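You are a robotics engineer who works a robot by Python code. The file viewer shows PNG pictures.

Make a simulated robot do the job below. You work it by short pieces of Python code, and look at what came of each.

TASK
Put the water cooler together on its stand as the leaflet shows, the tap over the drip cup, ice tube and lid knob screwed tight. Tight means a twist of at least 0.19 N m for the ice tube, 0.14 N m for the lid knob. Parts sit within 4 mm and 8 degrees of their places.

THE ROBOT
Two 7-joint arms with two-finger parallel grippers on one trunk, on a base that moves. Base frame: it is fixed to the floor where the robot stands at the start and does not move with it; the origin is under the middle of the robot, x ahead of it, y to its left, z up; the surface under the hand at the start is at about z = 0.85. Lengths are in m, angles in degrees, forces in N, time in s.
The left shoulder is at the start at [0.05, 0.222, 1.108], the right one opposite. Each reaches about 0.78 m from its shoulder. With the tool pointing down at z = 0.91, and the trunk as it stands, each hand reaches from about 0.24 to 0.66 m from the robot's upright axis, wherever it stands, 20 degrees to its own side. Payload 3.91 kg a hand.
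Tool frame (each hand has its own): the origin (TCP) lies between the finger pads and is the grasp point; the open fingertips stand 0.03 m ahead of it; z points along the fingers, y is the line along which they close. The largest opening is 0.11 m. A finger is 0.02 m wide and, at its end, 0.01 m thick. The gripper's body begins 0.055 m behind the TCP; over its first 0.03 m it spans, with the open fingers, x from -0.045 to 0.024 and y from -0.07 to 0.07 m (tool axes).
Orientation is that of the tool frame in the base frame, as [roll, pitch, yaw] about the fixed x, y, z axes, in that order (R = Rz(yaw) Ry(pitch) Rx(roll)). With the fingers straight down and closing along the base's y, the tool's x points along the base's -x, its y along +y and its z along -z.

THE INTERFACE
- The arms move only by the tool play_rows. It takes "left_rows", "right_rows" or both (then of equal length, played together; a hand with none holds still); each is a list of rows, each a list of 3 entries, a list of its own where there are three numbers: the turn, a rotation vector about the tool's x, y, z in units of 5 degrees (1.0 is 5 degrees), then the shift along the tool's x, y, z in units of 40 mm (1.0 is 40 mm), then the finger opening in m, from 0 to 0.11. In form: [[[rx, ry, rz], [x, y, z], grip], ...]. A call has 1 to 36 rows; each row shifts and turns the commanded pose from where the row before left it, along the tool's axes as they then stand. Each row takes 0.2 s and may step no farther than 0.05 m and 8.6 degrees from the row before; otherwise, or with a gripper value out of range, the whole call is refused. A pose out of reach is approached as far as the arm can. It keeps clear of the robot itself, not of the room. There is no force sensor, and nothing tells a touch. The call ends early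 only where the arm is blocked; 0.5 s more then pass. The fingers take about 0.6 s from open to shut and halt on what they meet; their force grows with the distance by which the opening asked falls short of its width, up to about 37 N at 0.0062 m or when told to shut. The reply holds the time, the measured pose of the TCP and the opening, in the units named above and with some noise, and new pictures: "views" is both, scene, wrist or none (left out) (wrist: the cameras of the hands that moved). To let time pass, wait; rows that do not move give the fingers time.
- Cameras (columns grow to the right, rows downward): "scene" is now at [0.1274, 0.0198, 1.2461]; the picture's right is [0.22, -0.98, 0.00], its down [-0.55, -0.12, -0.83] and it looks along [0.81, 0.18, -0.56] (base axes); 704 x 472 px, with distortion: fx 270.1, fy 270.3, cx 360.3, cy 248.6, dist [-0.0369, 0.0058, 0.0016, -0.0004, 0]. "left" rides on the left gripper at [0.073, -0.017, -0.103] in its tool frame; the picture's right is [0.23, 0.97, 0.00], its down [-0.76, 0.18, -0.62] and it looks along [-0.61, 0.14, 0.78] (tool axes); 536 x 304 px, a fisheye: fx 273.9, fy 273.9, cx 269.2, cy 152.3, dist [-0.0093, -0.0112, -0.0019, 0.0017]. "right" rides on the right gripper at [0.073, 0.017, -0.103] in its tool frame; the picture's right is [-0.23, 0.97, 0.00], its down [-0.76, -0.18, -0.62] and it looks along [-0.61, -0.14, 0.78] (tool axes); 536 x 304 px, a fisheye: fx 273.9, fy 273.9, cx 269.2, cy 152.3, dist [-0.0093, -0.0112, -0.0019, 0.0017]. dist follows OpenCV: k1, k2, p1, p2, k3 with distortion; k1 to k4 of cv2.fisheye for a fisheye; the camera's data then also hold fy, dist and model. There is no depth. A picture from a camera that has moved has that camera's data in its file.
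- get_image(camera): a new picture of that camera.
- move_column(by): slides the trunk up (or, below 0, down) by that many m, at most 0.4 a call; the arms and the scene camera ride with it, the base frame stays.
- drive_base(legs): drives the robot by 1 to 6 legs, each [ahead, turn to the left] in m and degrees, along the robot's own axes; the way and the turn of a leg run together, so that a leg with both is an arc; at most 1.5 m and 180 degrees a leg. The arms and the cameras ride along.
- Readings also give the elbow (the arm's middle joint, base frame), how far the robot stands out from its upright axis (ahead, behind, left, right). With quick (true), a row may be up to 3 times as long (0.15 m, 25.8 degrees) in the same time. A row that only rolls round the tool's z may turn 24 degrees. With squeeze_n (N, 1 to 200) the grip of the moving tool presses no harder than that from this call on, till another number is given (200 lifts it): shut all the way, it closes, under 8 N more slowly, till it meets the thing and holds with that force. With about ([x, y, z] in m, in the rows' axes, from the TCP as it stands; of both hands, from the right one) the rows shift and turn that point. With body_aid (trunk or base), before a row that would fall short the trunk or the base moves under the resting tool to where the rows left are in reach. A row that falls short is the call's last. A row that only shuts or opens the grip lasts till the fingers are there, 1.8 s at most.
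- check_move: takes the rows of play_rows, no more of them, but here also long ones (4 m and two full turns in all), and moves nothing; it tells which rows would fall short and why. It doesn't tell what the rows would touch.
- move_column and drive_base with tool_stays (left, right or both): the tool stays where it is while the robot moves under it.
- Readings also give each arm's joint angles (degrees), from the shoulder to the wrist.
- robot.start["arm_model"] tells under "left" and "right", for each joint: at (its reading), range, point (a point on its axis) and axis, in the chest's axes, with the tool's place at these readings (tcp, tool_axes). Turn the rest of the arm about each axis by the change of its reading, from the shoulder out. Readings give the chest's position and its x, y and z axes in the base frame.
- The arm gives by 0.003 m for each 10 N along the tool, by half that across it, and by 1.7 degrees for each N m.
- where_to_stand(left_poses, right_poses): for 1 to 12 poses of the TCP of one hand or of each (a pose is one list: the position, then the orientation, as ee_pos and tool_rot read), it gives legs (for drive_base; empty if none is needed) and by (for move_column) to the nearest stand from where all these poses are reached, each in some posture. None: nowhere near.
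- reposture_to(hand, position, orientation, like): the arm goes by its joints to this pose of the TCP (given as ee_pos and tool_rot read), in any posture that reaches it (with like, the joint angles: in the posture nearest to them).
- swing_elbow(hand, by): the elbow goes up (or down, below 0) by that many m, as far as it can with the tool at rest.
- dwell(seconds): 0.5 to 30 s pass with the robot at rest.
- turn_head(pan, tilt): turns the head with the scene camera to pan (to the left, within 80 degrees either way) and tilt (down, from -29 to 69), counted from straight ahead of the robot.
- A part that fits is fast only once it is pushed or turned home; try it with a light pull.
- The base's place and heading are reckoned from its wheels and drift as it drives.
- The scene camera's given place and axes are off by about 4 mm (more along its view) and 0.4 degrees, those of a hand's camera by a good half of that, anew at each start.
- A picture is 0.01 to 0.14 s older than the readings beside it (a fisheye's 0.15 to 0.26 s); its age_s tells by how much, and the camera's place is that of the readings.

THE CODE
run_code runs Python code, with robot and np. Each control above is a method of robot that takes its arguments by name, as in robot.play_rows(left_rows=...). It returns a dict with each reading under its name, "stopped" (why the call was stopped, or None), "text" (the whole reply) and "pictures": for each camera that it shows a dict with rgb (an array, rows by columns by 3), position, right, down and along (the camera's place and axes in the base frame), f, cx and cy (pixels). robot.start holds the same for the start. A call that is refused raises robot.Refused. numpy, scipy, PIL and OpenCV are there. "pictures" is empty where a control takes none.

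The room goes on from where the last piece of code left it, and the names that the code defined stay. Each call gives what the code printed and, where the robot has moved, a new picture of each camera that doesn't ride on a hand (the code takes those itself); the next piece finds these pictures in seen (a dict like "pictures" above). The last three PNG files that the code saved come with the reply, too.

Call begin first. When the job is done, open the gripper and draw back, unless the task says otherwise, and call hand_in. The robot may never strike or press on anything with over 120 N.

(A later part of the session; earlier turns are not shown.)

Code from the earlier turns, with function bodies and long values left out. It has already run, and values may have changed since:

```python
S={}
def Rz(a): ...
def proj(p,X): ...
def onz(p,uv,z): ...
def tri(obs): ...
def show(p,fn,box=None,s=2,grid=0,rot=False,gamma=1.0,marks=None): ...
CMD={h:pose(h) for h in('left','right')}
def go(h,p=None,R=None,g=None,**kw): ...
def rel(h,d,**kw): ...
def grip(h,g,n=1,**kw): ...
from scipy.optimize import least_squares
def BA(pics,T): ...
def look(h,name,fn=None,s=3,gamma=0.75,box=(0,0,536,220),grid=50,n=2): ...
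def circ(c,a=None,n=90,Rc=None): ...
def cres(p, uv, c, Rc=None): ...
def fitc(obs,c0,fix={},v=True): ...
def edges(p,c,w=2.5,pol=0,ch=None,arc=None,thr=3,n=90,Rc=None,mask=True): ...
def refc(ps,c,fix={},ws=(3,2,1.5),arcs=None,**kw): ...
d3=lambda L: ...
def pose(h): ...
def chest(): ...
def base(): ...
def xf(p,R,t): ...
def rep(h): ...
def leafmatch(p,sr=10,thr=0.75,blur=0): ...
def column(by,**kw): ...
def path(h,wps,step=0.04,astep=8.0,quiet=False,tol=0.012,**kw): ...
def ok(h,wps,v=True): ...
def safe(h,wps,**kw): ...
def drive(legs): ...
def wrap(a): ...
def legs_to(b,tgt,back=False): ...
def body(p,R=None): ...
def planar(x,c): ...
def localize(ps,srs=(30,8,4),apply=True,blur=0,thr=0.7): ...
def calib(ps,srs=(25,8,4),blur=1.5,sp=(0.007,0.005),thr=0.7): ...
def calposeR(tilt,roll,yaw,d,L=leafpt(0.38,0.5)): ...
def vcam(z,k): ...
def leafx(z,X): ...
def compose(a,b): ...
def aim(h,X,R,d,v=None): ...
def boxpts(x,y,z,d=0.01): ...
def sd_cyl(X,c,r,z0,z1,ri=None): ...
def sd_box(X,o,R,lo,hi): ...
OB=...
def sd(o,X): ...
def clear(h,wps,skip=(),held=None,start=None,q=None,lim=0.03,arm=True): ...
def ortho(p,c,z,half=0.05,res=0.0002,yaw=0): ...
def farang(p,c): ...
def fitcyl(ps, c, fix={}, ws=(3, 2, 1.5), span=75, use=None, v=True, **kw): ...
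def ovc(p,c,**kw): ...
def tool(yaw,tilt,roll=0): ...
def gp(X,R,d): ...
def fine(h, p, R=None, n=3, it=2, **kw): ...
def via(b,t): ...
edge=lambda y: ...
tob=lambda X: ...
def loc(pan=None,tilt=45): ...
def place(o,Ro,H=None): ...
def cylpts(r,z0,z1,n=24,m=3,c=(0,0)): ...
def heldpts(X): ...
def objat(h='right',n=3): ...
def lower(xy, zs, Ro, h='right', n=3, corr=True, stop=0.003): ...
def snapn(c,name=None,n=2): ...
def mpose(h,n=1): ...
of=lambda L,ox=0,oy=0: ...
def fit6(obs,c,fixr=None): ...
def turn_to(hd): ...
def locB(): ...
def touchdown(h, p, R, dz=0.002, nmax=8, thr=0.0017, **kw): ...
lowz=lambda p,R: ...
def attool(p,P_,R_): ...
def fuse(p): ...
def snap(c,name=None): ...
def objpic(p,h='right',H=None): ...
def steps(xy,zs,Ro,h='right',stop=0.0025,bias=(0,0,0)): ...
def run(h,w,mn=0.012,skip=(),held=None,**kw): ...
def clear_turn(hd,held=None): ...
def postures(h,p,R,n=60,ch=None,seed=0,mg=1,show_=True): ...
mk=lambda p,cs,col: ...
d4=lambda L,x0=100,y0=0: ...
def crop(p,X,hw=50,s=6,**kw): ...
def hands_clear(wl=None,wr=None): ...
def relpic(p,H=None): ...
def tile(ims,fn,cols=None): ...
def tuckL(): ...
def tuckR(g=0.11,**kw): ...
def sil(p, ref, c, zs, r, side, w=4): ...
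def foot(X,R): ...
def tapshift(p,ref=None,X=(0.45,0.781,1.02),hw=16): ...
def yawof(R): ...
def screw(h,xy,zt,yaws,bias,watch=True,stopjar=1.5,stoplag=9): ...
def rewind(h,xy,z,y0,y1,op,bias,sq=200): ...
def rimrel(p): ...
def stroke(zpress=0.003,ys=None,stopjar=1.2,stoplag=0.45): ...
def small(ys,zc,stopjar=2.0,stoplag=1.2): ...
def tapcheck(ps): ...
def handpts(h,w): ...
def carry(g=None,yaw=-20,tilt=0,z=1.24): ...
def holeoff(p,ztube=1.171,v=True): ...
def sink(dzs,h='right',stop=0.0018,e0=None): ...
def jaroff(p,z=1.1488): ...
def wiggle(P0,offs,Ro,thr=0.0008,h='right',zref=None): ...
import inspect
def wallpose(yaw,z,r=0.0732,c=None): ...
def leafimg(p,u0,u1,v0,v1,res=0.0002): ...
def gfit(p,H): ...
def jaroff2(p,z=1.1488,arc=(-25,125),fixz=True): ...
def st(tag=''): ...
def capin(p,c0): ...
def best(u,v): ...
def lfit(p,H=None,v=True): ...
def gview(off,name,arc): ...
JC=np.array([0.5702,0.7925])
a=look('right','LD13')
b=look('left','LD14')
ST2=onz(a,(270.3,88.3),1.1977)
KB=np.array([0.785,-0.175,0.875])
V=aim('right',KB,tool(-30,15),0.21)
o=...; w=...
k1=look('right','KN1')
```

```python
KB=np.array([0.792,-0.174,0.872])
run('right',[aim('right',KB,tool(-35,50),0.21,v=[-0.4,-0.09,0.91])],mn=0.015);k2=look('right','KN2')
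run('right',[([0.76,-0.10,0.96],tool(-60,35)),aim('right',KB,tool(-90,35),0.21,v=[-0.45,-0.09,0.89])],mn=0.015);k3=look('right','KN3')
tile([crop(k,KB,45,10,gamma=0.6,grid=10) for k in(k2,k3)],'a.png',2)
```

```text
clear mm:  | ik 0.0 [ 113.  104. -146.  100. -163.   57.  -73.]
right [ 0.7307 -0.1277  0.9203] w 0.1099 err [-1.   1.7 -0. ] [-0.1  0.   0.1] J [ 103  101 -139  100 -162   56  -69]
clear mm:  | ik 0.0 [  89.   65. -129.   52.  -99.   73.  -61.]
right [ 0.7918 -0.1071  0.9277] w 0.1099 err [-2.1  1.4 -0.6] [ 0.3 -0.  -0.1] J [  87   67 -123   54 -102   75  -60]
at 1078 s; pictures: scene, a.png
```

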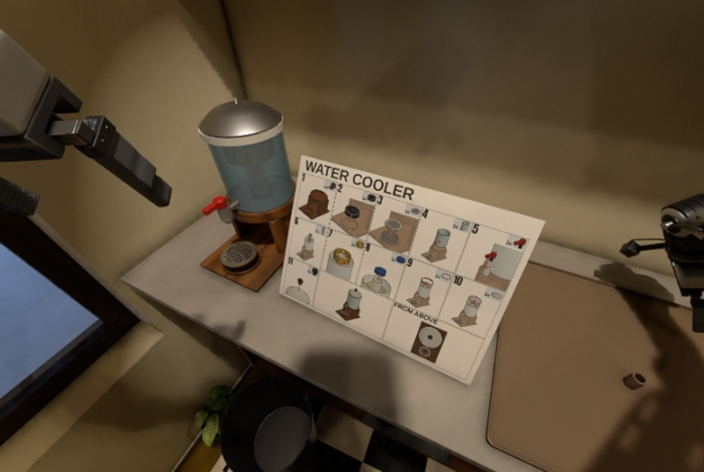

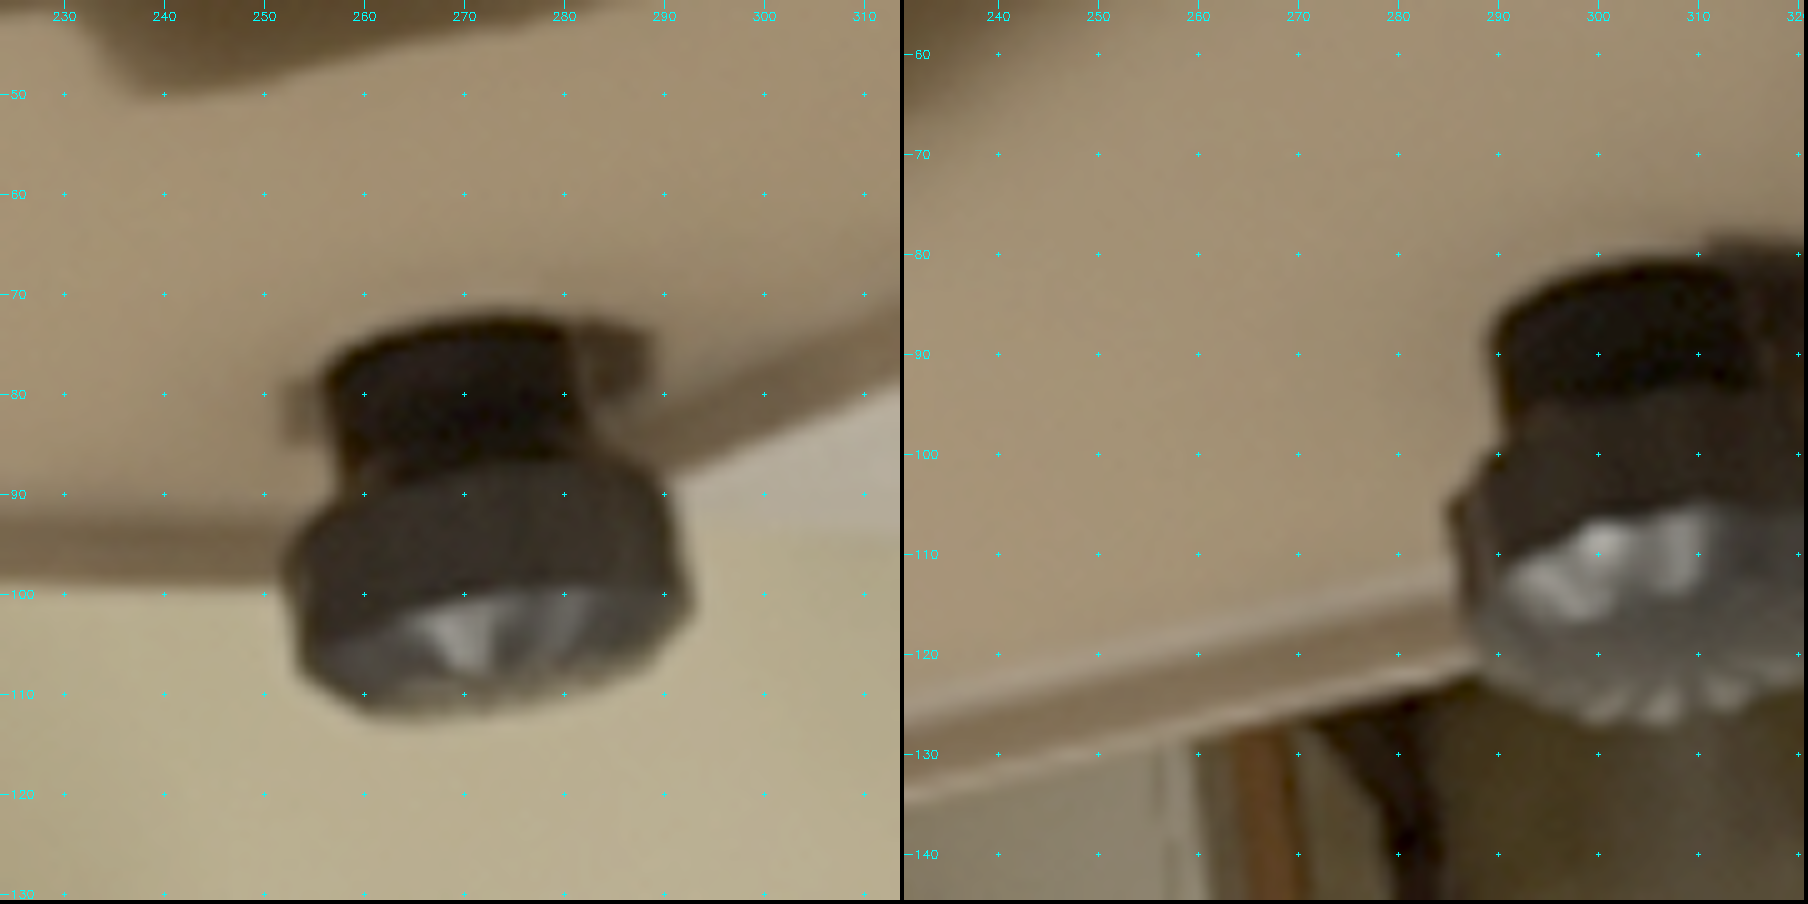

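```python
X,r=tri([(k2,(272,99.5)),(k3,(306,112.5)),(k1,(277.5,98.5))]);print(X,r)
kb=refc([k1,k2,k3],[X[0],X[1],0.855,0.0105],ws=(4,3,2),arcs=[(100,200),(80,210),(45,130)],pol=1)
kh=refc([k2,k3],[kb[0],kb[1],0.879,0.0158],fix={0:kb[0],1:kb[1],3:0.0158},ws=(3,2),arcs=[(100,190),(50,140)],pol=-1)
cs=[kb,[kb[0],kb[1],0.869,0.0158],kh,[kb[0],kb[1],0.8825,0.0115]]
mk2=lambda p,cs,col:[(proj(p,circ(k,n=40)),col) for k in cs]
tile([crop(k,X,32,9,gamma=0.6,grid=10,marks=mk2(k,cs,(255,0,0))) for k in(k1,k2,k3)],'a.png',3)
```

```text
[ 0.8124 -0.192   0.8774] [array([-0.1,  1.3]), array([-0.4, -1.5]), array([-0.1,  0.2])]
circle [ 0.814  -0.1931  0.8541  0.0112] med px 0.09 n 266
circle [ 0.814  -0.1931  0.8803  0.0158] med px 0.18 n 180
at 1078 s; pictures: a.png
```

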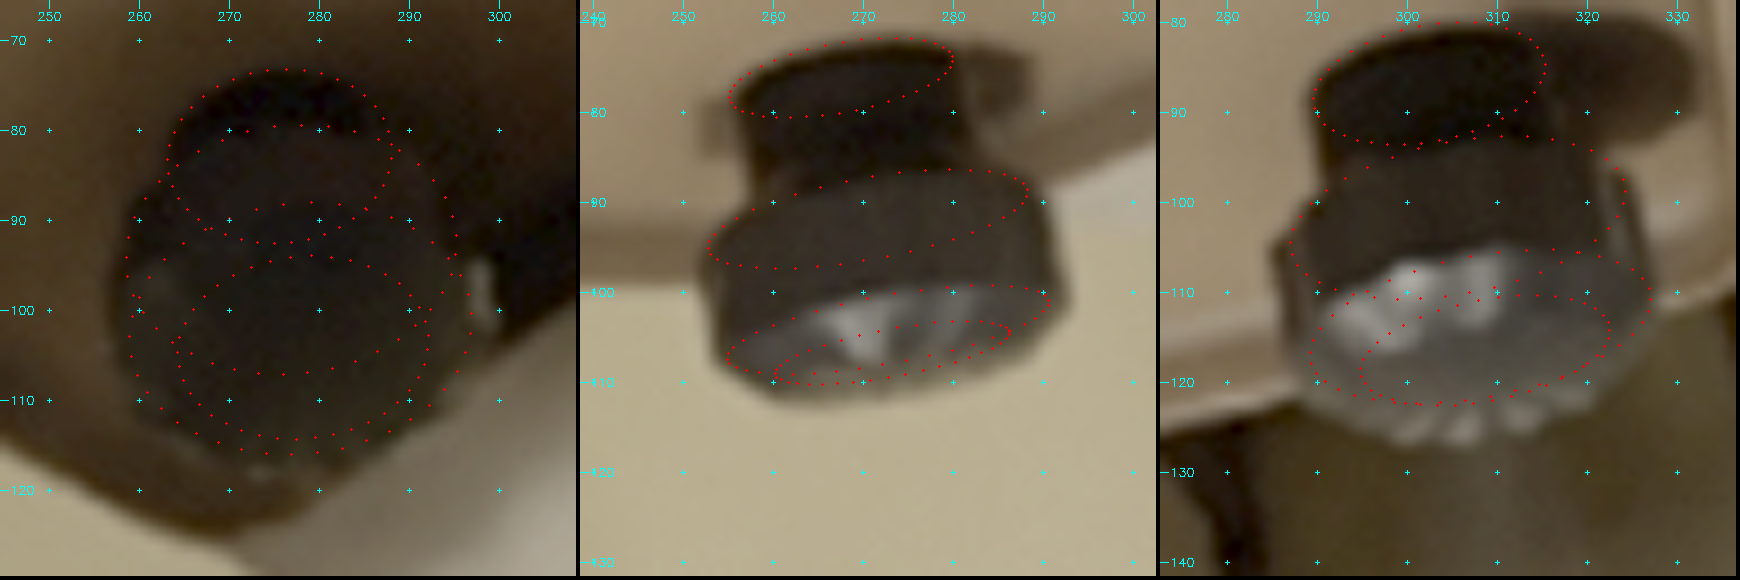

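```python
KC=np.array([0.814,-0.1931]);OB['knob']=('c',KC,0.0172,0.85,0.885)
w=[([0.78,-0.15,0.96],tool(-70,15)),(np.r_[KC,0.94],tool(-60,0),0.06),(np.r_[KC,0.898],tool(-60,0))]
clear('right',w);print(ok('right',w));print(chest()[0],S['trunk travel left (down, up)'])
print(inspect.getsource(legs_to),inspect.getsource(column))
```

```text
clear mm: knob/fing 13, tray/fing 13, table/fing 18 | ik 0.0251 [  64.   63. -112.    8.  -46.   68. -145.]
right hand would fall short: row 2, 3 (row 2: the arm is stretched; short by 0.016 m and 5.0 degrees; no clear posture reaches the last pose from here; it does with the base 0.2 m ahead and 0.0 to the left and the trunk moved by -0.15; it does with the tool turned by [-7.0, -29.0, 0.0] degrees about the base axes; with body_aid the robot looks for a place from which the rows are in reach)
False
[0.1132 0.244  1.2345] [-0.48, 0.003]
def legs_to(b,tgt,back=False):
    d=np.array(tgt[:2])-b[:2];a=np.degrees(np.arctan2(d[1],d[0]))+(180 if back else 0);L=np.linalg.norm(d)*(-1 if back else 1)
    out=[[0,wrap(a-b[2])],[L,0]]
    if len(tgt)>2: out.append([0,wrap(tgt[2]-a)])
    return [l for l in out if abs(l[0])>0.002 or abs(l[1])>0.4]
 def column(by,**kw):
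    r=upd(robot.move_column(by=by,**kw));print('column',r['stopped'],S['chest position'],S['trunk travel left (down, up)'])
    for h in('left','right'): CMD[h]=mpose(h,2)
at 1078 s; pictures: scene
```

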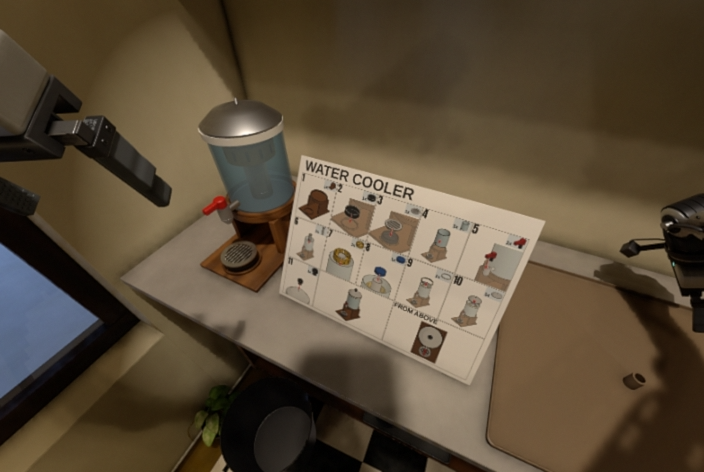

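```python
run('right',[([0.74,-0.05,1.02],tool(-50,25)),([0.64,0.12,1.17],tool(5,20)),body([0.36,-0.2,1.24],tool(-20,25))])
assert clear_turn(90)>0.04
b=base();L=legs_to(b,[0.112,0.105,35],back=True);print(L)
drive(L);p=loc(pan=10);print(base())
w=[([0.64,0.0,1.15],tool(0,15)),([0.76,-0.14,1.0],tool(-30,5)),(np.r_[KC,0.95],tool(-45,0),0.06),(np.r_[KC,0.898],tool(-45,0))]
clear('right',w);print(ok('right',w))
```

```text
clear mm: leaflet/fing 26 | ik 0.0 [125.  52. -88. 127. -79. 103. -86.]
right [0.5182 0.2899 1.2406] w 0.1099 err [-1.7  1.6  0.6] [ 0.1 -0.2 -0.1] J [127  51 -90 127 -79 102 -85]
turn clear: leaflet/rightfing 97, shelf/rightarm 113, leaflet/rightarm 147, leaflet/rightbody 180
[[0, np.float64(56.04171989337803)], [np.float64(-0.14267722221010246), 0], [0, np.float64(-55.74084835044901)]]
drive None  [ 0.1209  0.0959 36.4991]
loc dx,dy mm [-3.1657  0.3679] deg -0.23 n 266 med 0.08
base [ 0.1177  0.0962 36.2692]
[ 0.1177  0.0962 36.2692]
clear mm: knob/fing 13, tray/fing 13, table/fing 18 | ik 0.0 [  77.   68. -112.   39.  -65.   65. -132.]
True
at 1091 s; pictures: scene
```

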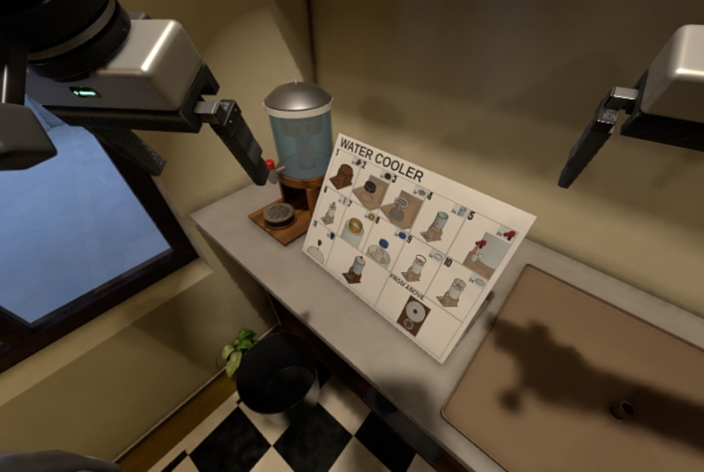

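```python
KB=np.r_[KC,0.872]
run('right',[([0.64,0.0,1.15],tool(0,15)),([0.72,-0.12,1.0],tool(-30,25)),aim('right',KB,tool(-60,35),0.20,v=[-0.4,-0.09,0.91])],mn=0.015);k4=look('right','KN4')
kb=refc([k4],[*KC,0.8545,0.0112],fix={2:0.8545,3:0.0112},ws=(6,3,2),arcs=[(60,180)],pol=1)
run('right',[(np.r_[KC,0.95],tool(-45,0),0.06),(np.r_[KC,0.925],tool(-45,0))],mn=0.01);k5=look('right','KN5')
kb2=refc([k5],kb,fix={2:0.8545,3:0.0112},ws=(4,3,2),arcs=[(90,180)],pol=1)
kcs=lambda c,z0=0.8545:[[c[0],c[1],z0,0.0112],[c[0],c[1],z0+0.0155,0.017],[c[0],c[1],z0+0.026,0.017],[c[0],c[1],z0+0.03,0.012]]
tile([crop(k,KB,42,10,gamma=0.55,grid=10,marks=mk2(k,kcs(kb),(255,0,0))) for k in(k4,k5)],'a.png',2)
```

```text
clear mm:  | ik 0.0 [  91.   73. -120.   82. -121.   73.  -62.]
right [ 0.7886 -0.1492  0.9326] w 0.1099 err [-0.6 -1.1 -0.3] [0.  0.1 0. ] J [  91   73 -121   81 -120   73  -62]
circle [ 0.8138 -0.1914  0.8545  0.0112] med px 0.11 n 90
clear mm: knob/fing 16 | ik 0.0 [  80.   71. -109.   44.  -71.   68. -129.]
right [ 0.813  -0.1929  0.9234] w 0.0597 err [-1.   0.2 -1.6] [-0.1  0.2  0.1] J [  82   72 -110   45  -71   69 -129]
circle [ 0.8133 -0.1913  0.8545  0.0112] med px 0.2 n 88
at 1097 s; pictures: scene, a.png
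```

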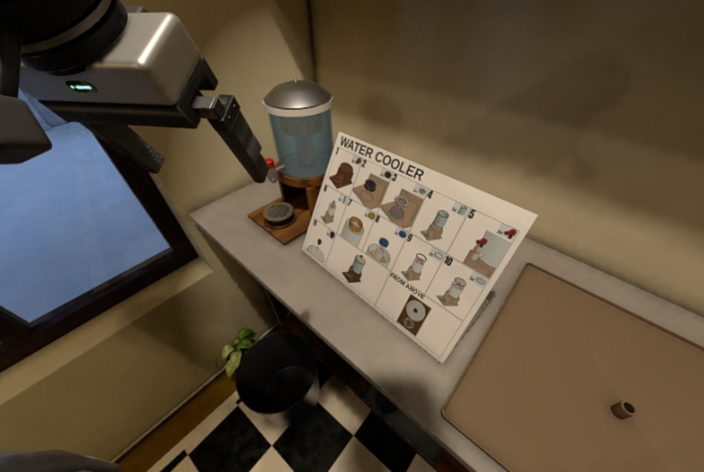

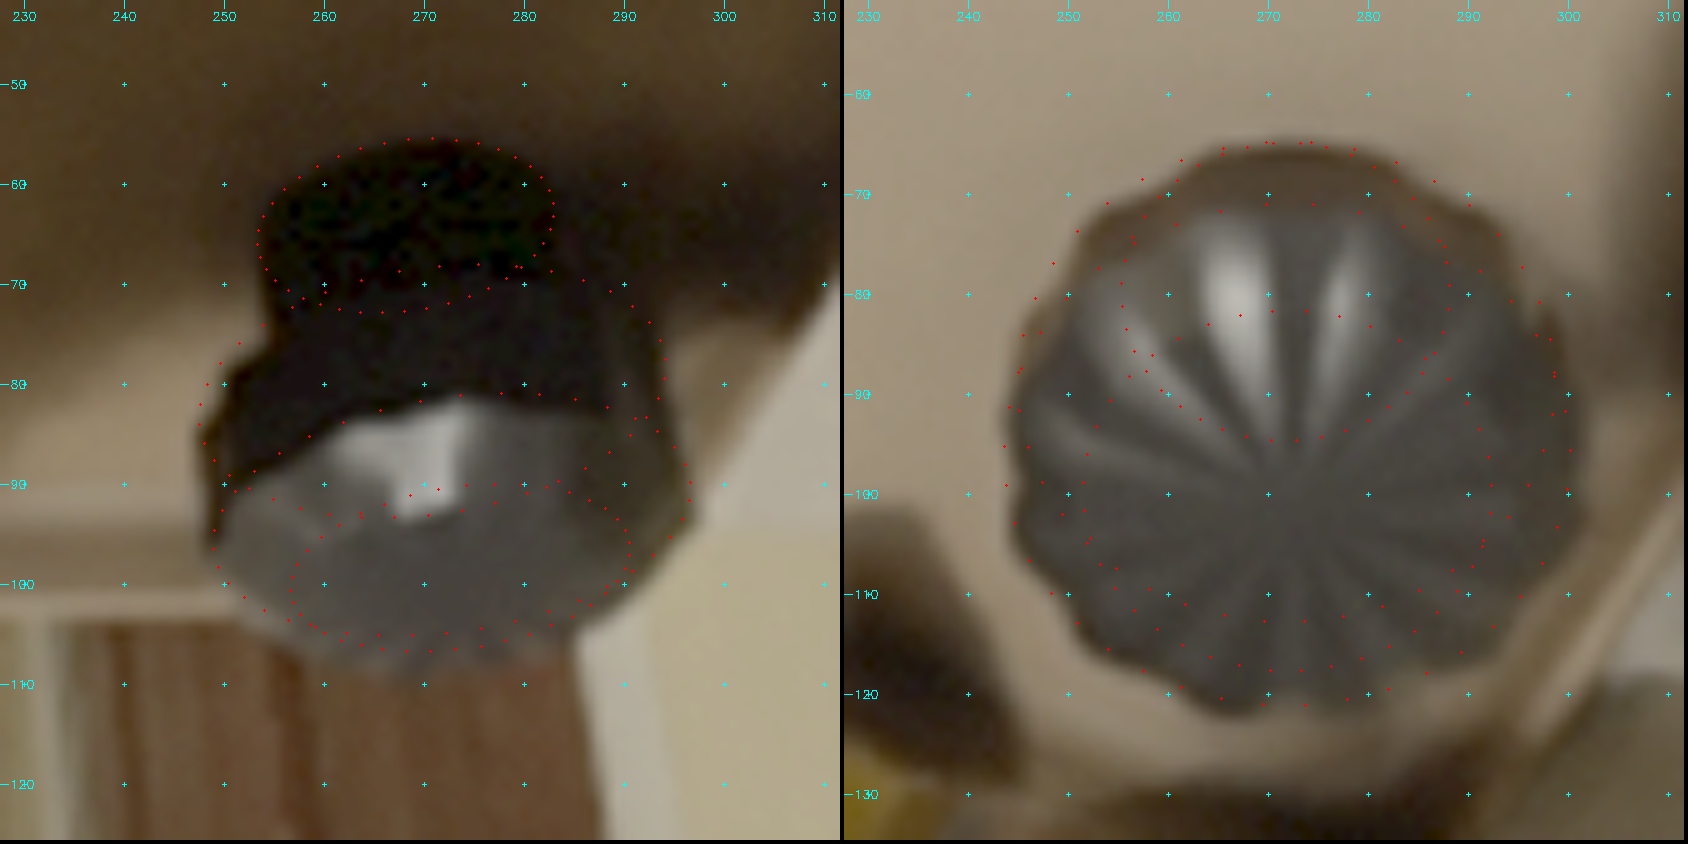

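```python
KC=np.array([0.8137,-0.1913]);OB['knob']=('c',KC,0.0172,0.85,0.885)
run('right',[(np.r_[KC+[0.0008,0],0.91],tool(-45,0)),(np.r_[KC+[0.0008,0],0.899],tool(-45,0))],mn=0.008,step=0.01)
k6=look('right','KN6');print(k6['rightP'])
def kfit(p,H):
    q=objpic(p,H=H);c=np.array([0,0,0.0265,0.0165])
    for w in(4,3,2):
        E=edges(q,c,w,n=90,mask=False,arc=(-75,75),pol=1);E2=edges(q,c-[0,0,0.011,0],w,n=90,mask=False,arc=(125,235),pol=1)
        f=lambda x:np.r_[cres(q,E,[x[0],x[1],0.0265,x[2]]),cres(q,E2,[x[0],x[1],0.0155,x[2]])]
        s=least_squares(f,c[[0,1,3]],loss='soft_l1',f_scale=0.6,x_scale=0.001);c[[0,1,3]]=s.x
    print('knob',np.round(c*1000,1),np.median(np.abs(s.fun)).round(2),len(s.fun));return c,q,np.vstack([E,E2])
H0=(np.array([0,0,k6['rightP'][2]-0.8545]),np.diag([-1.,1,-1]))
c,q,E=kfit(k6,H0)
tile([crop(k6,KB,60,10,gamma=0.55,grid=10,marks=mk2(k6,kcs(KC),(255,0,0))+[(E,(0,255,0))])],'a.png',2)
```

```text
clear mm: knob/fing 12, tray/fing 14, table/fing 19 | ik 0.0 [  77.   69. -110.   41.  -67.   66. -131.]
right [ 0.8146 -0.1914  0.8993] w 0.0597 err [ 0.1 -0.1  0.3] [-0.1  0.1 -0. ] J [  77   69 -110   40  -68   66 -131]
[ 0.8145 -0.1912  0.8994]
knob [ 0.7  0.9 26.5 17.1] 0.53 133
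at 1099 s; pictures: scene, a.png
```

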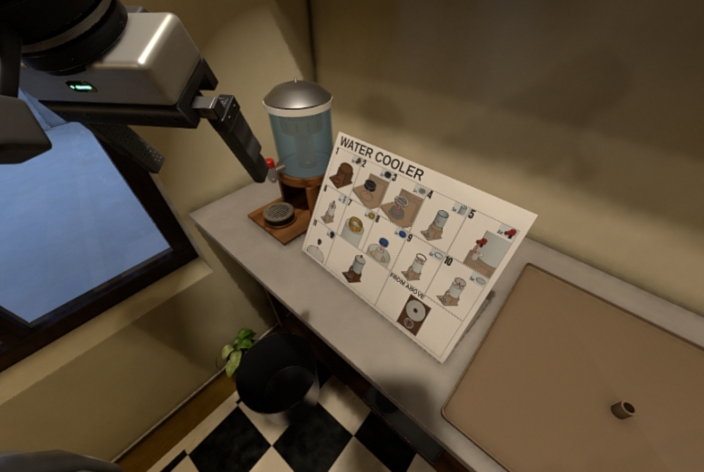

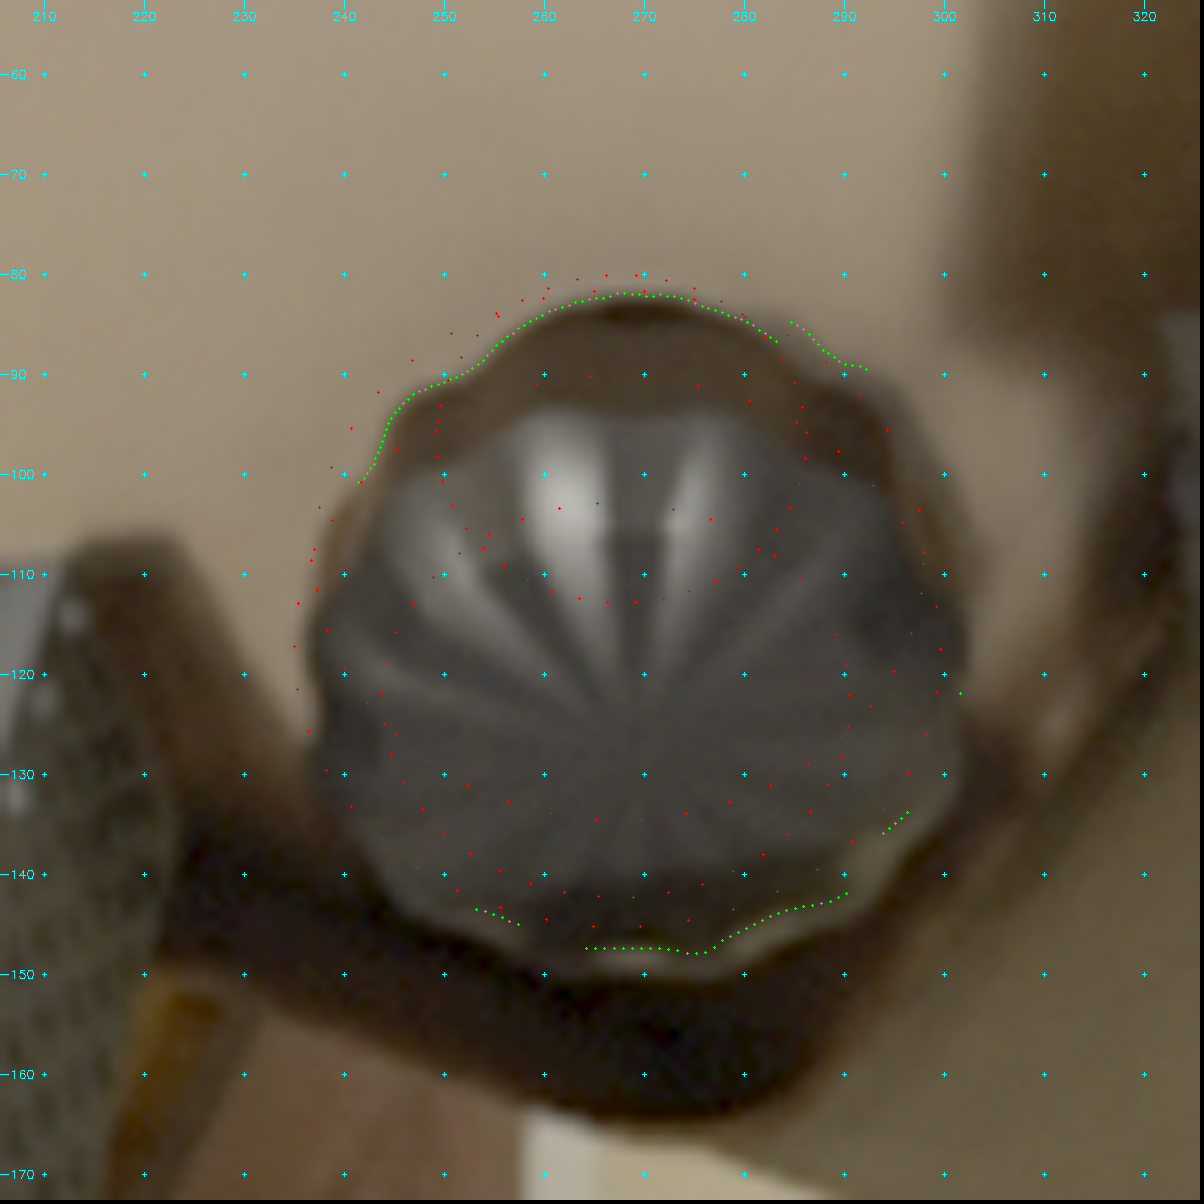

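```python
rel('right',Rz(-45)@np.array([0.0009,0,-0.0005]),quiet=True)
grip('right',0,squeeze_n=35)
k7=look('right','KN7');zt=k7['rightP'][2];print(k7['rightP'])
del OB['knob']
rel('right',[0,0,0.01],step=0.005,quiet=True)
run('right',[([0.76,-0.12,0.99],tool(-45,0))],step=0.025)
k8=look('right','KN8');print(S['right_gripper_width'])
H0=(np.array([0,0,0.8988-0.8545]),np.diag([-1.,1,-1]))
c,q,E=kfit(k8,H0)
tile([crop(objpic(k,H=H0),[0,0,0.02],50,9,gamma=0.55,grid=10,marks=mk2(objpic(k,H=H0),kcs(c,0),(255,0,0))+[(E,(0,255,0))]) for k in(k7,k8)],'a.png',2)
```

```text
grip right 0.0344
[ 0.8144 -0.1925  0.897 ]
clear mm:  | ik 0.0 [  94.   83. -105.   79.  -87.   79. -104.]
right [ 0.758  -0.1205  0.9898] w 0.0344 err [-2.  -0.5 -0.2] [-0.1  0.1 -0.1] J [  95   83 -106   79  -87   79 -103]
0.0344
knob [ 0.2  1.1 26.5 17.7] 0.7 131
at 1104 s; pictures: scene, a.png
```

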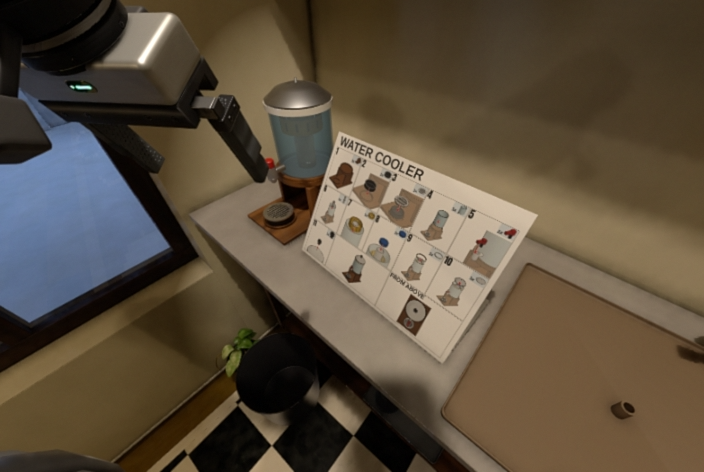

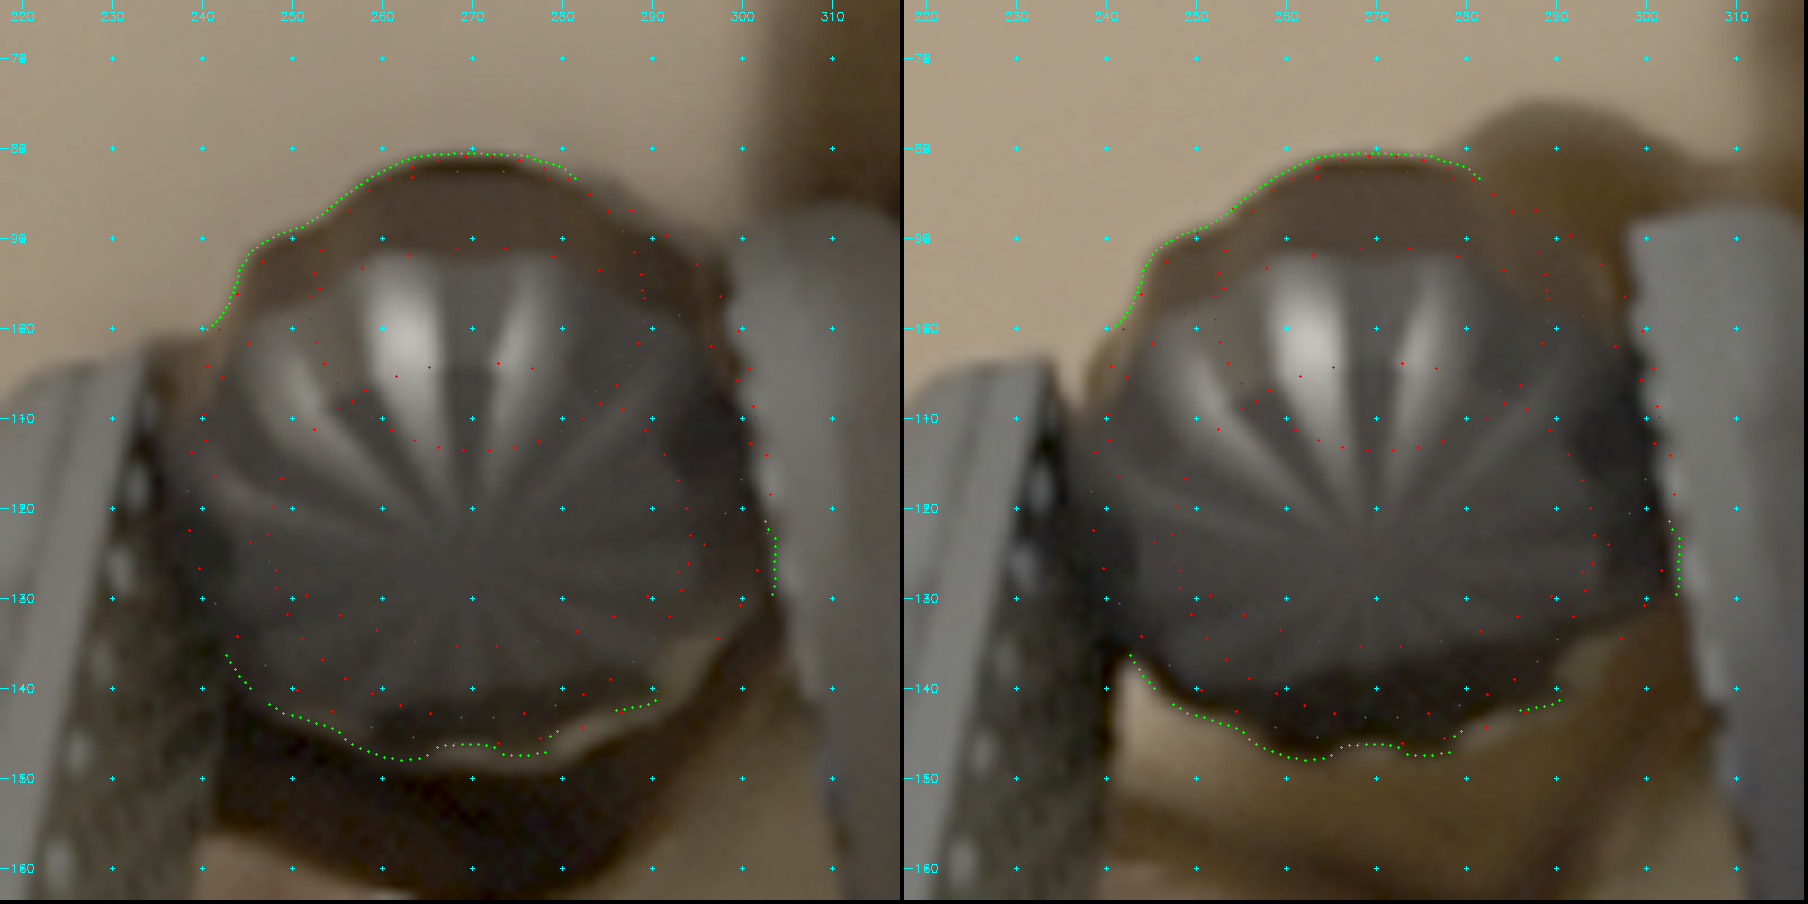

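```python
HELD=(np.array([0.0,0.0007,0.0437]),np.diag([-1.,1,-1]))
hp=heldpts(np.vstack([cylpts(0.0112,0,0.015,n=12,m=2),cylpts(0.0175,0.015,0.03,n=12,m=2)]))
run('right',[([0.66,0.0,1.13],tool(-25,0)),body([0.40,-0.22,1.24],tool(-45,0))],held=hp)
assert clear_turn(92,hp)>0.04
L=legs_to(base(),[0.113,0.243,105.5]);print(L)
drive(L);p=locB();print(base())
b=base();print('bin',np.hypot(b[0]-0.244,b[1]-0.697))
```

```text
clear mm:  | ik 0.0 [117.  51. -87. 103. -67. 109. -78.]
right [0.5705 0.1548 1.2399] w 0.0344 err [ 0.1 -0.7 -0.1] [-0.1  0.  -0.2] J [121  51 -91 102 -65 108 -79]
turn clear: leaflet/rightheld 74, leaflet/rightfing 85, shelf/rightarm 103, shelf/rightwrist 105
[[0, np.float64(55.58332919425476)], [np.float64(0.1468269092589721), 0], [0, np.float64(13.647504650946871)]]
drive None  [  0.1107   0.2486 107.1692]
loc dx,dy mm [ 4.0355 -1.3494] deg -1.315 n 70 med 0.12
base [  0.1147   0.2472 105.854 ]
[  0.1147   0.2472 105.854 ]
bin 0.46796086877691573
at 1115 s; pictures: scene
```

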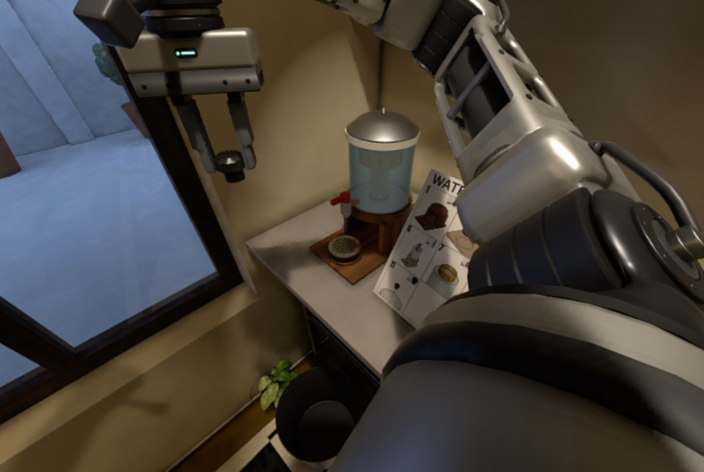

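```python
SC=np.array([0.571,0.7925]);OB['stud']=('c',SC,0.003,1.188,1.198);Ro=Rz(62)
w=[place([0.47,0.74,1.215],Rz(55)),place(np.r_[SC,1.226],Ro)]
run('right',w,held=hp)
a=look('right','KN9');u,v=proj(a,np.r_[SC,1.1977])
wl=[([0.06,0.64,1.15],tool(65,38)),aim('left',np.r_[SC,1.2],tool(28,68),0.33,v=[-0.36,0.08,0.93])]
print(wl[-1][0],S['right_elbow']);hands_clear(wl[-1]);run('left',wl)
b=look('left','KN10');print(b['position'])
o=a['rightP']+a['rightR']@HELD[0];print(o)
tile([crop(a,np.r_[SC,1.2],35,12,gamma=0.7,grid=5,marks=[(proj(a,np.array([np.r_[SC,1.1977],np.r_[SC,1.188]])),(255,0,0))]),crop(b,np.r_[SC,1.215],35,12,gamma=0.6,grid=5,marks=[(proj(b,np.array([np.r_[SC,1.1977],np.r_[SC,1.188],o])),(255,0,0))]+mk2(b,kcs(o,o[2]),(0,255,0)))],'a.png',2)
```

```text
clear mm: stud/held 27, lid/held 29 | ik 0.0 [ 141.   61. -127.   46.  -80.  112. -157.]
right [0.5699 0.7938 1.2706] w 0.0344 err [-1.7  1.6  0.9] [ 0.1 -0.  -0. ] J [ 139   61 -123   45  -83  113 -157]
[0.3935 0.6875 1.2339] [0.502, 0.5555, 1.3444]
hands apart 145
clear mm:  | ik 0.0167 [105. -22. -90.  71.  70. -24.  38.]
left hand would fall short: row 2 (row 2: joint 2 at its end (1 is at the shoulder); short by 0.017 m and 2.0 degrees; no clear posture reaches the last pose from here; it does with the tool turned by [2.0, -11.0, -10.0] degrees about the base axes; with body_aid the robot looks for a place from which the rows are in reach)
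Traceback (most recent call last):
  File "code183", line 6, in <module>
    print(wl[-1][0],S['right_elbow']);hands_clear(wl[-1]);run('left',wl)
                                                          ~~~^^^^^^^^^^^
  File "code67", line 12, in run
    return safe(h,w,**kw)
  File "code24", line 20, in safe
    if not ok(h,wps): raise RuntimeError('not in reach')
                      ^^^^^^^^^^^^^^^^^^^^^^^^^^^^^^^^^^
RuntimeError: not in reach
at 1118 s; pictures: scene
```

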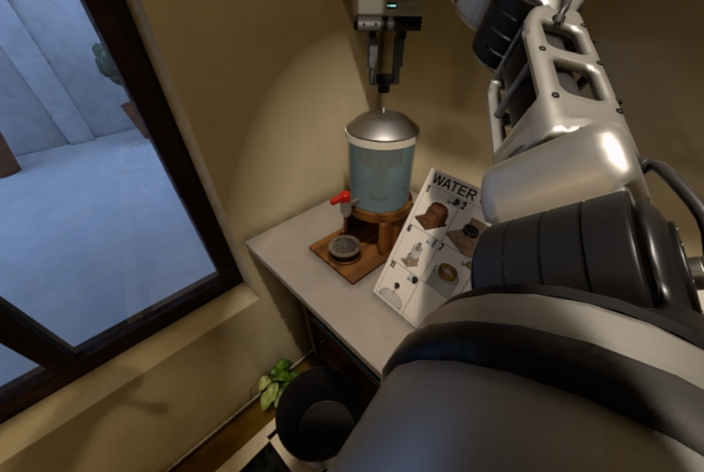

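```python
for yaw,d in [(18,0.345),(18,0.36),(20,0.38)]:
    wl=[([0.06,0.64,1.15],tool(65,38)),aim('left',np.r_[SC,1.2],tool(yaw,68),d,v=[-0.36,0.08,0.93])]
    print(wl[-1][0]);clear('left',wl)
    if ok('left',wl): break
hands_clear(wl[-1]);run('left',wl)
b=look('left','KN10');print(b['position'])
o=a['rightP']+a['rightR']@HELD[0];print(o)
tile([crop(a,np.r_[SC,1.2],35,12,gamma=0.7,grid=5,marks=[(proj(a,np.array([np.r_[SC,1.1977],np.r_[SC,1.188]])),(255,0,0))]),crop(b,np.r_[SC,1.215],35,12,gamma=0.6,grid=5,marks=[(proj(b,np.array([np.r_[SC,1.1977],np.r_[SC,1.188],o])),(255,0,0))]+mk2(b,kcs(o,o[2]),(0,255,0)))],'a.png',2)
```

```text
[0.3641 0.7141 1.2341]
clear mm:  | ik 0.0003 [102. -22. -89.  58. 115. -25. -15.]
hands apart 154
clear mm:  | ik 0.0003 [102. -22. -89.  58. 115. -25. -15.]
left [0.3651 0.7135 1.2356] w 0.1101 err [ 1.  -0.6  1.5] [ 0.2 -0.  -0.2] J [ 92 -24 -76  59  94 -34 -10]
[0.2501 0.6583 1.2049]
[0.5688 0.7939 1.2275]
at 1122 s; pictures: scene, a.png
```

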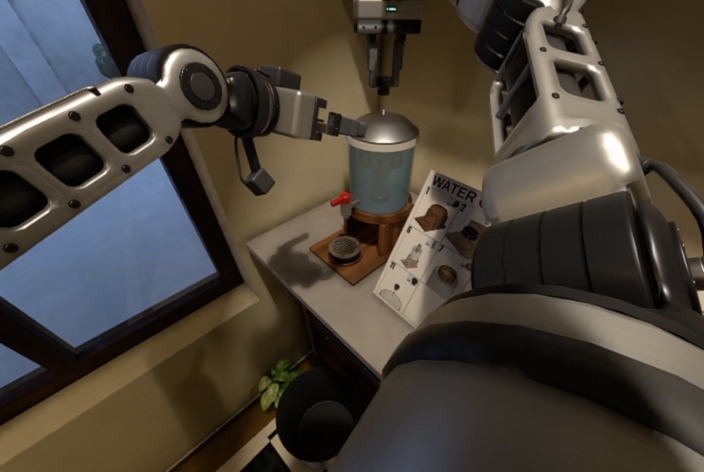

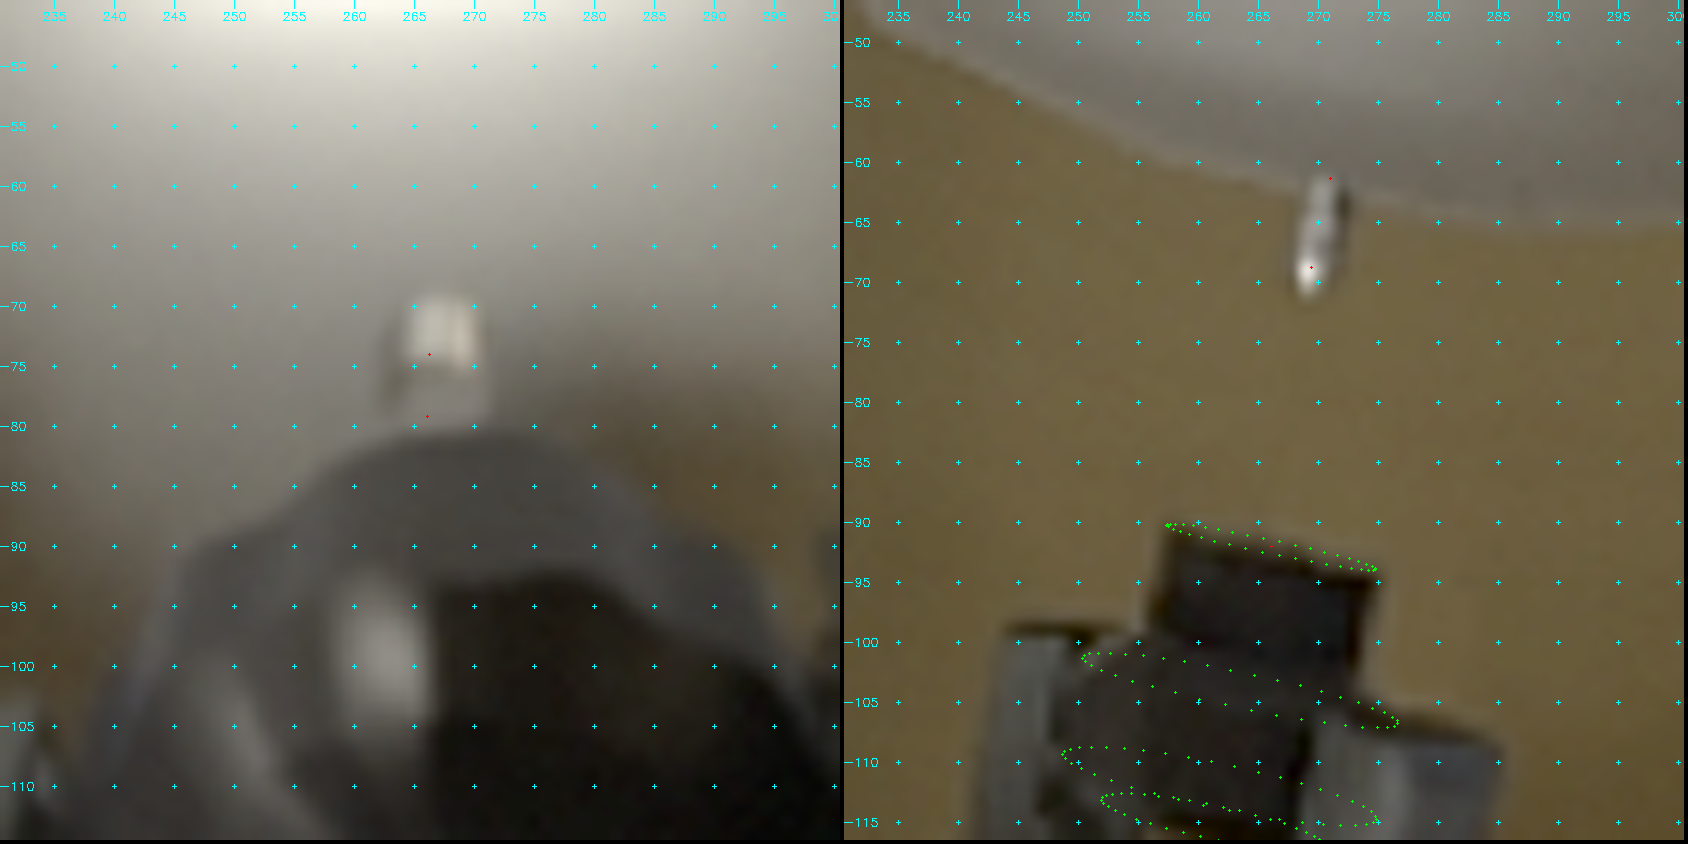

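```python
PK=CMD['right'][0].copy();pics=[(62,a,b)]
for y in(-28,-118,-208):
    go('right',PK,tool(y+45,0),quiet=True);go('right',PK,tool(y,0),quiet=True)
    pics.append((y,look('right',None),look('left',None)));print(y,np.round((pics[-1][1]['rightP']-PK)*1000,1),S['right_joint angles'][6])
tile([show(r,None,box=(252,60,282,90),s=15,gamma=0.8,grid=5) for y,r,l in pics]+[show(l,None,box=(247,58,289,104),s=10.7,gamma=0.6,grid=5) for y,r,l in pics],'a.png',4)
```

```text
-28 [-2.1  1.5  0.7] -67.4
-118 [-2.   1.9  0.3] 23.0
-208 [-0.8  1.8  0.8] 112.3
at 1135 s; pictures: scene, a.png
```

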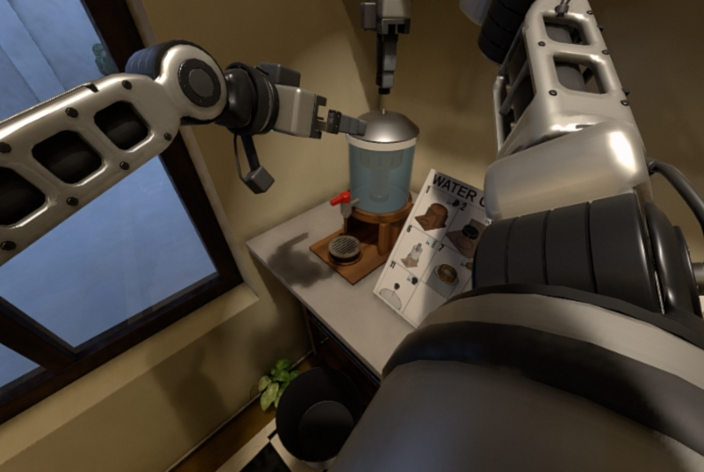

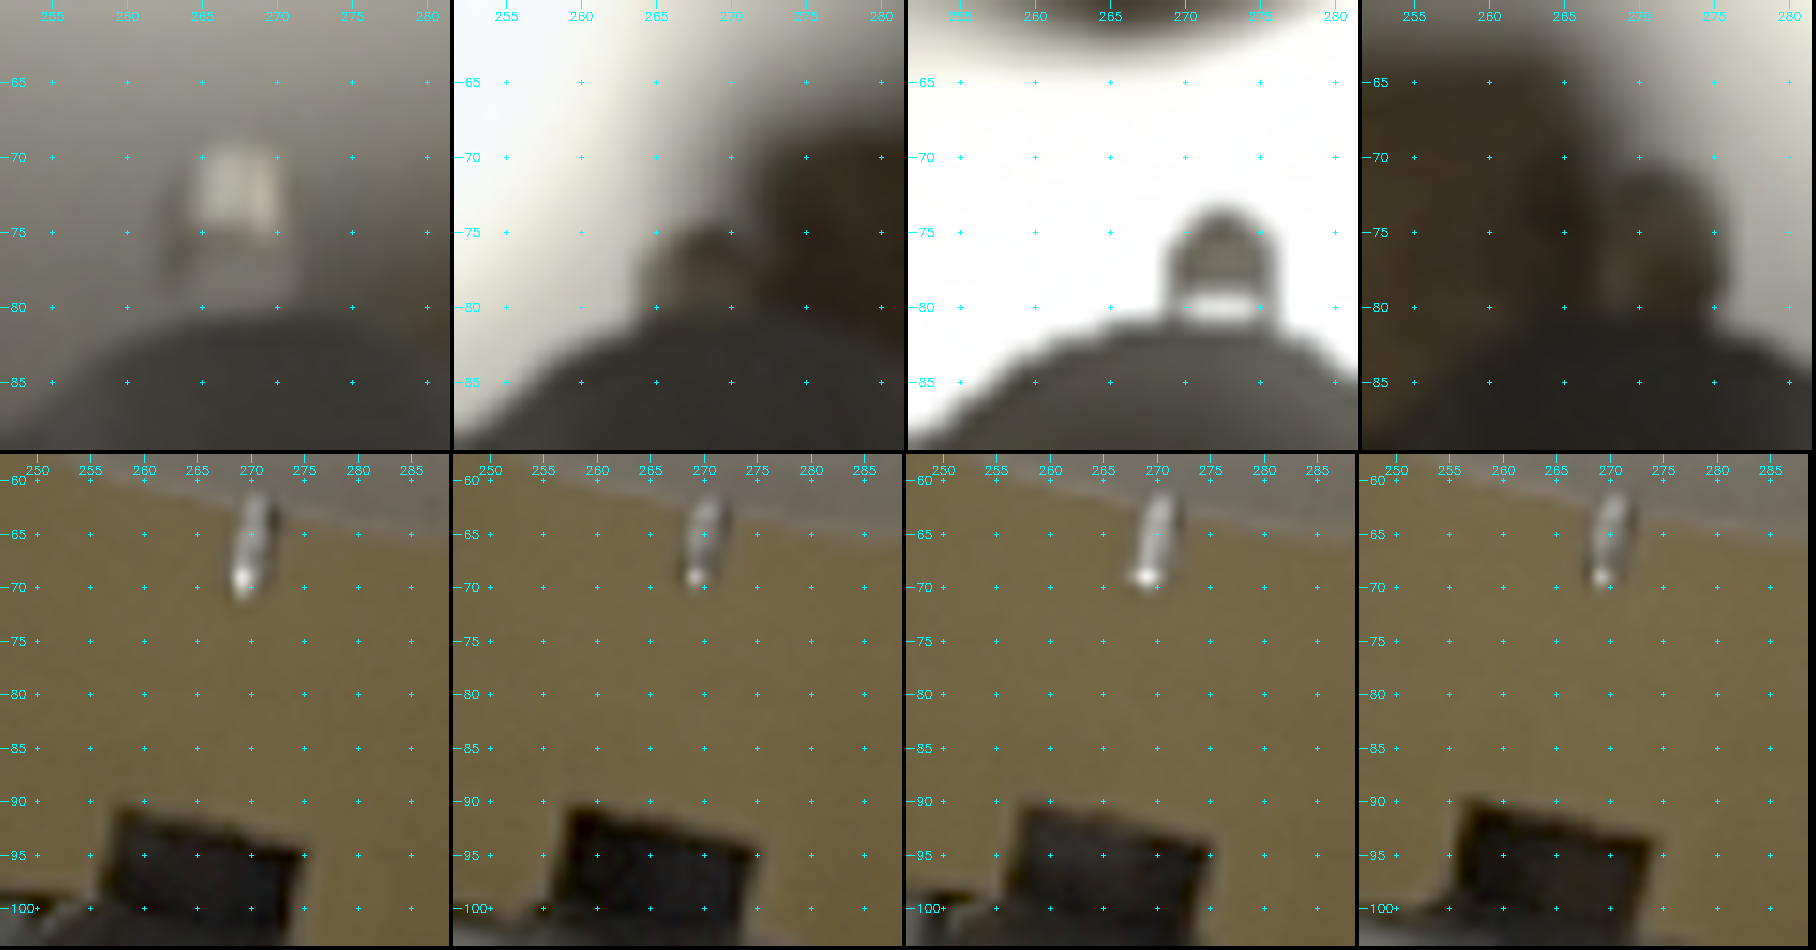

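```python
uv={62:(266.6,69.3),-28:(268.0,74.4),-118:(272.5,73.4),-208:(271.9,70.3)}
Ht=(np.zeros(3),np.diag([-1.,1,-1]))
A=[];B=[]
for y,r,l in pics:
    q=objpic(r,H=Ht);X=onz(q,uv[y],1.1885-1.2706);print(y,np.round(X*1000,1))
    A.append(np.c_[Rz(-y)[:2,:2],np.eye(2)]);B.append(X[:2])
s,res,_,_=np.linalg.lstsq(np.vstack(A),np.concatenate(B),rcond=None);print('stud rel. to axis (world)',s[:2]*1000,'const',s[2:]*1000,np.round((np.vstack(A)@s-np.concatenate(B))*1000,2))
XYK=PK[:2]+s[:2];print(XYK)
for y in(-120,-30,62): go('right',np.r_[XYK,PK[2]],tool(y,0),quiet=True)
go('right',np.r_[XYK,1.2455],step=0.008)
b=look('left',None);a=look('right',None)
def side(b,s=16,box=(250,52,290,92)): return show(b,None,box=box,s=s,gamma=0.6,grid=5)
tile([side(b),show(a,None,box=(220,60,320,160),s=6.4,gamma=0.7,grid=10)],'a.png',2)
```

```text
62 [ -4.2  -0.6 -82.1]
-28 [ -0.1  -0.6 -82.1]
-118 [ -0.1   2.7 -82.1]
-208 [ -2.6   2.9 -82.1]
stud rel. to axis (world) [ 0.4126 -2.3666] const [-1.7673  1.0944] [ 0.57  0.27 -0.19 -0.2   0.26 -0.18 -0.64  0.11]
[0.572  0.7898]
right [0.5707 0.7915 1.2475] w 0.0344 err [-1.3  1.7  2. ] [ 0.1  0.3 -0.2] J [ 139   65 -123   51  -82  111 -154]
at 1145 s; pictures: scene, a.png
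```

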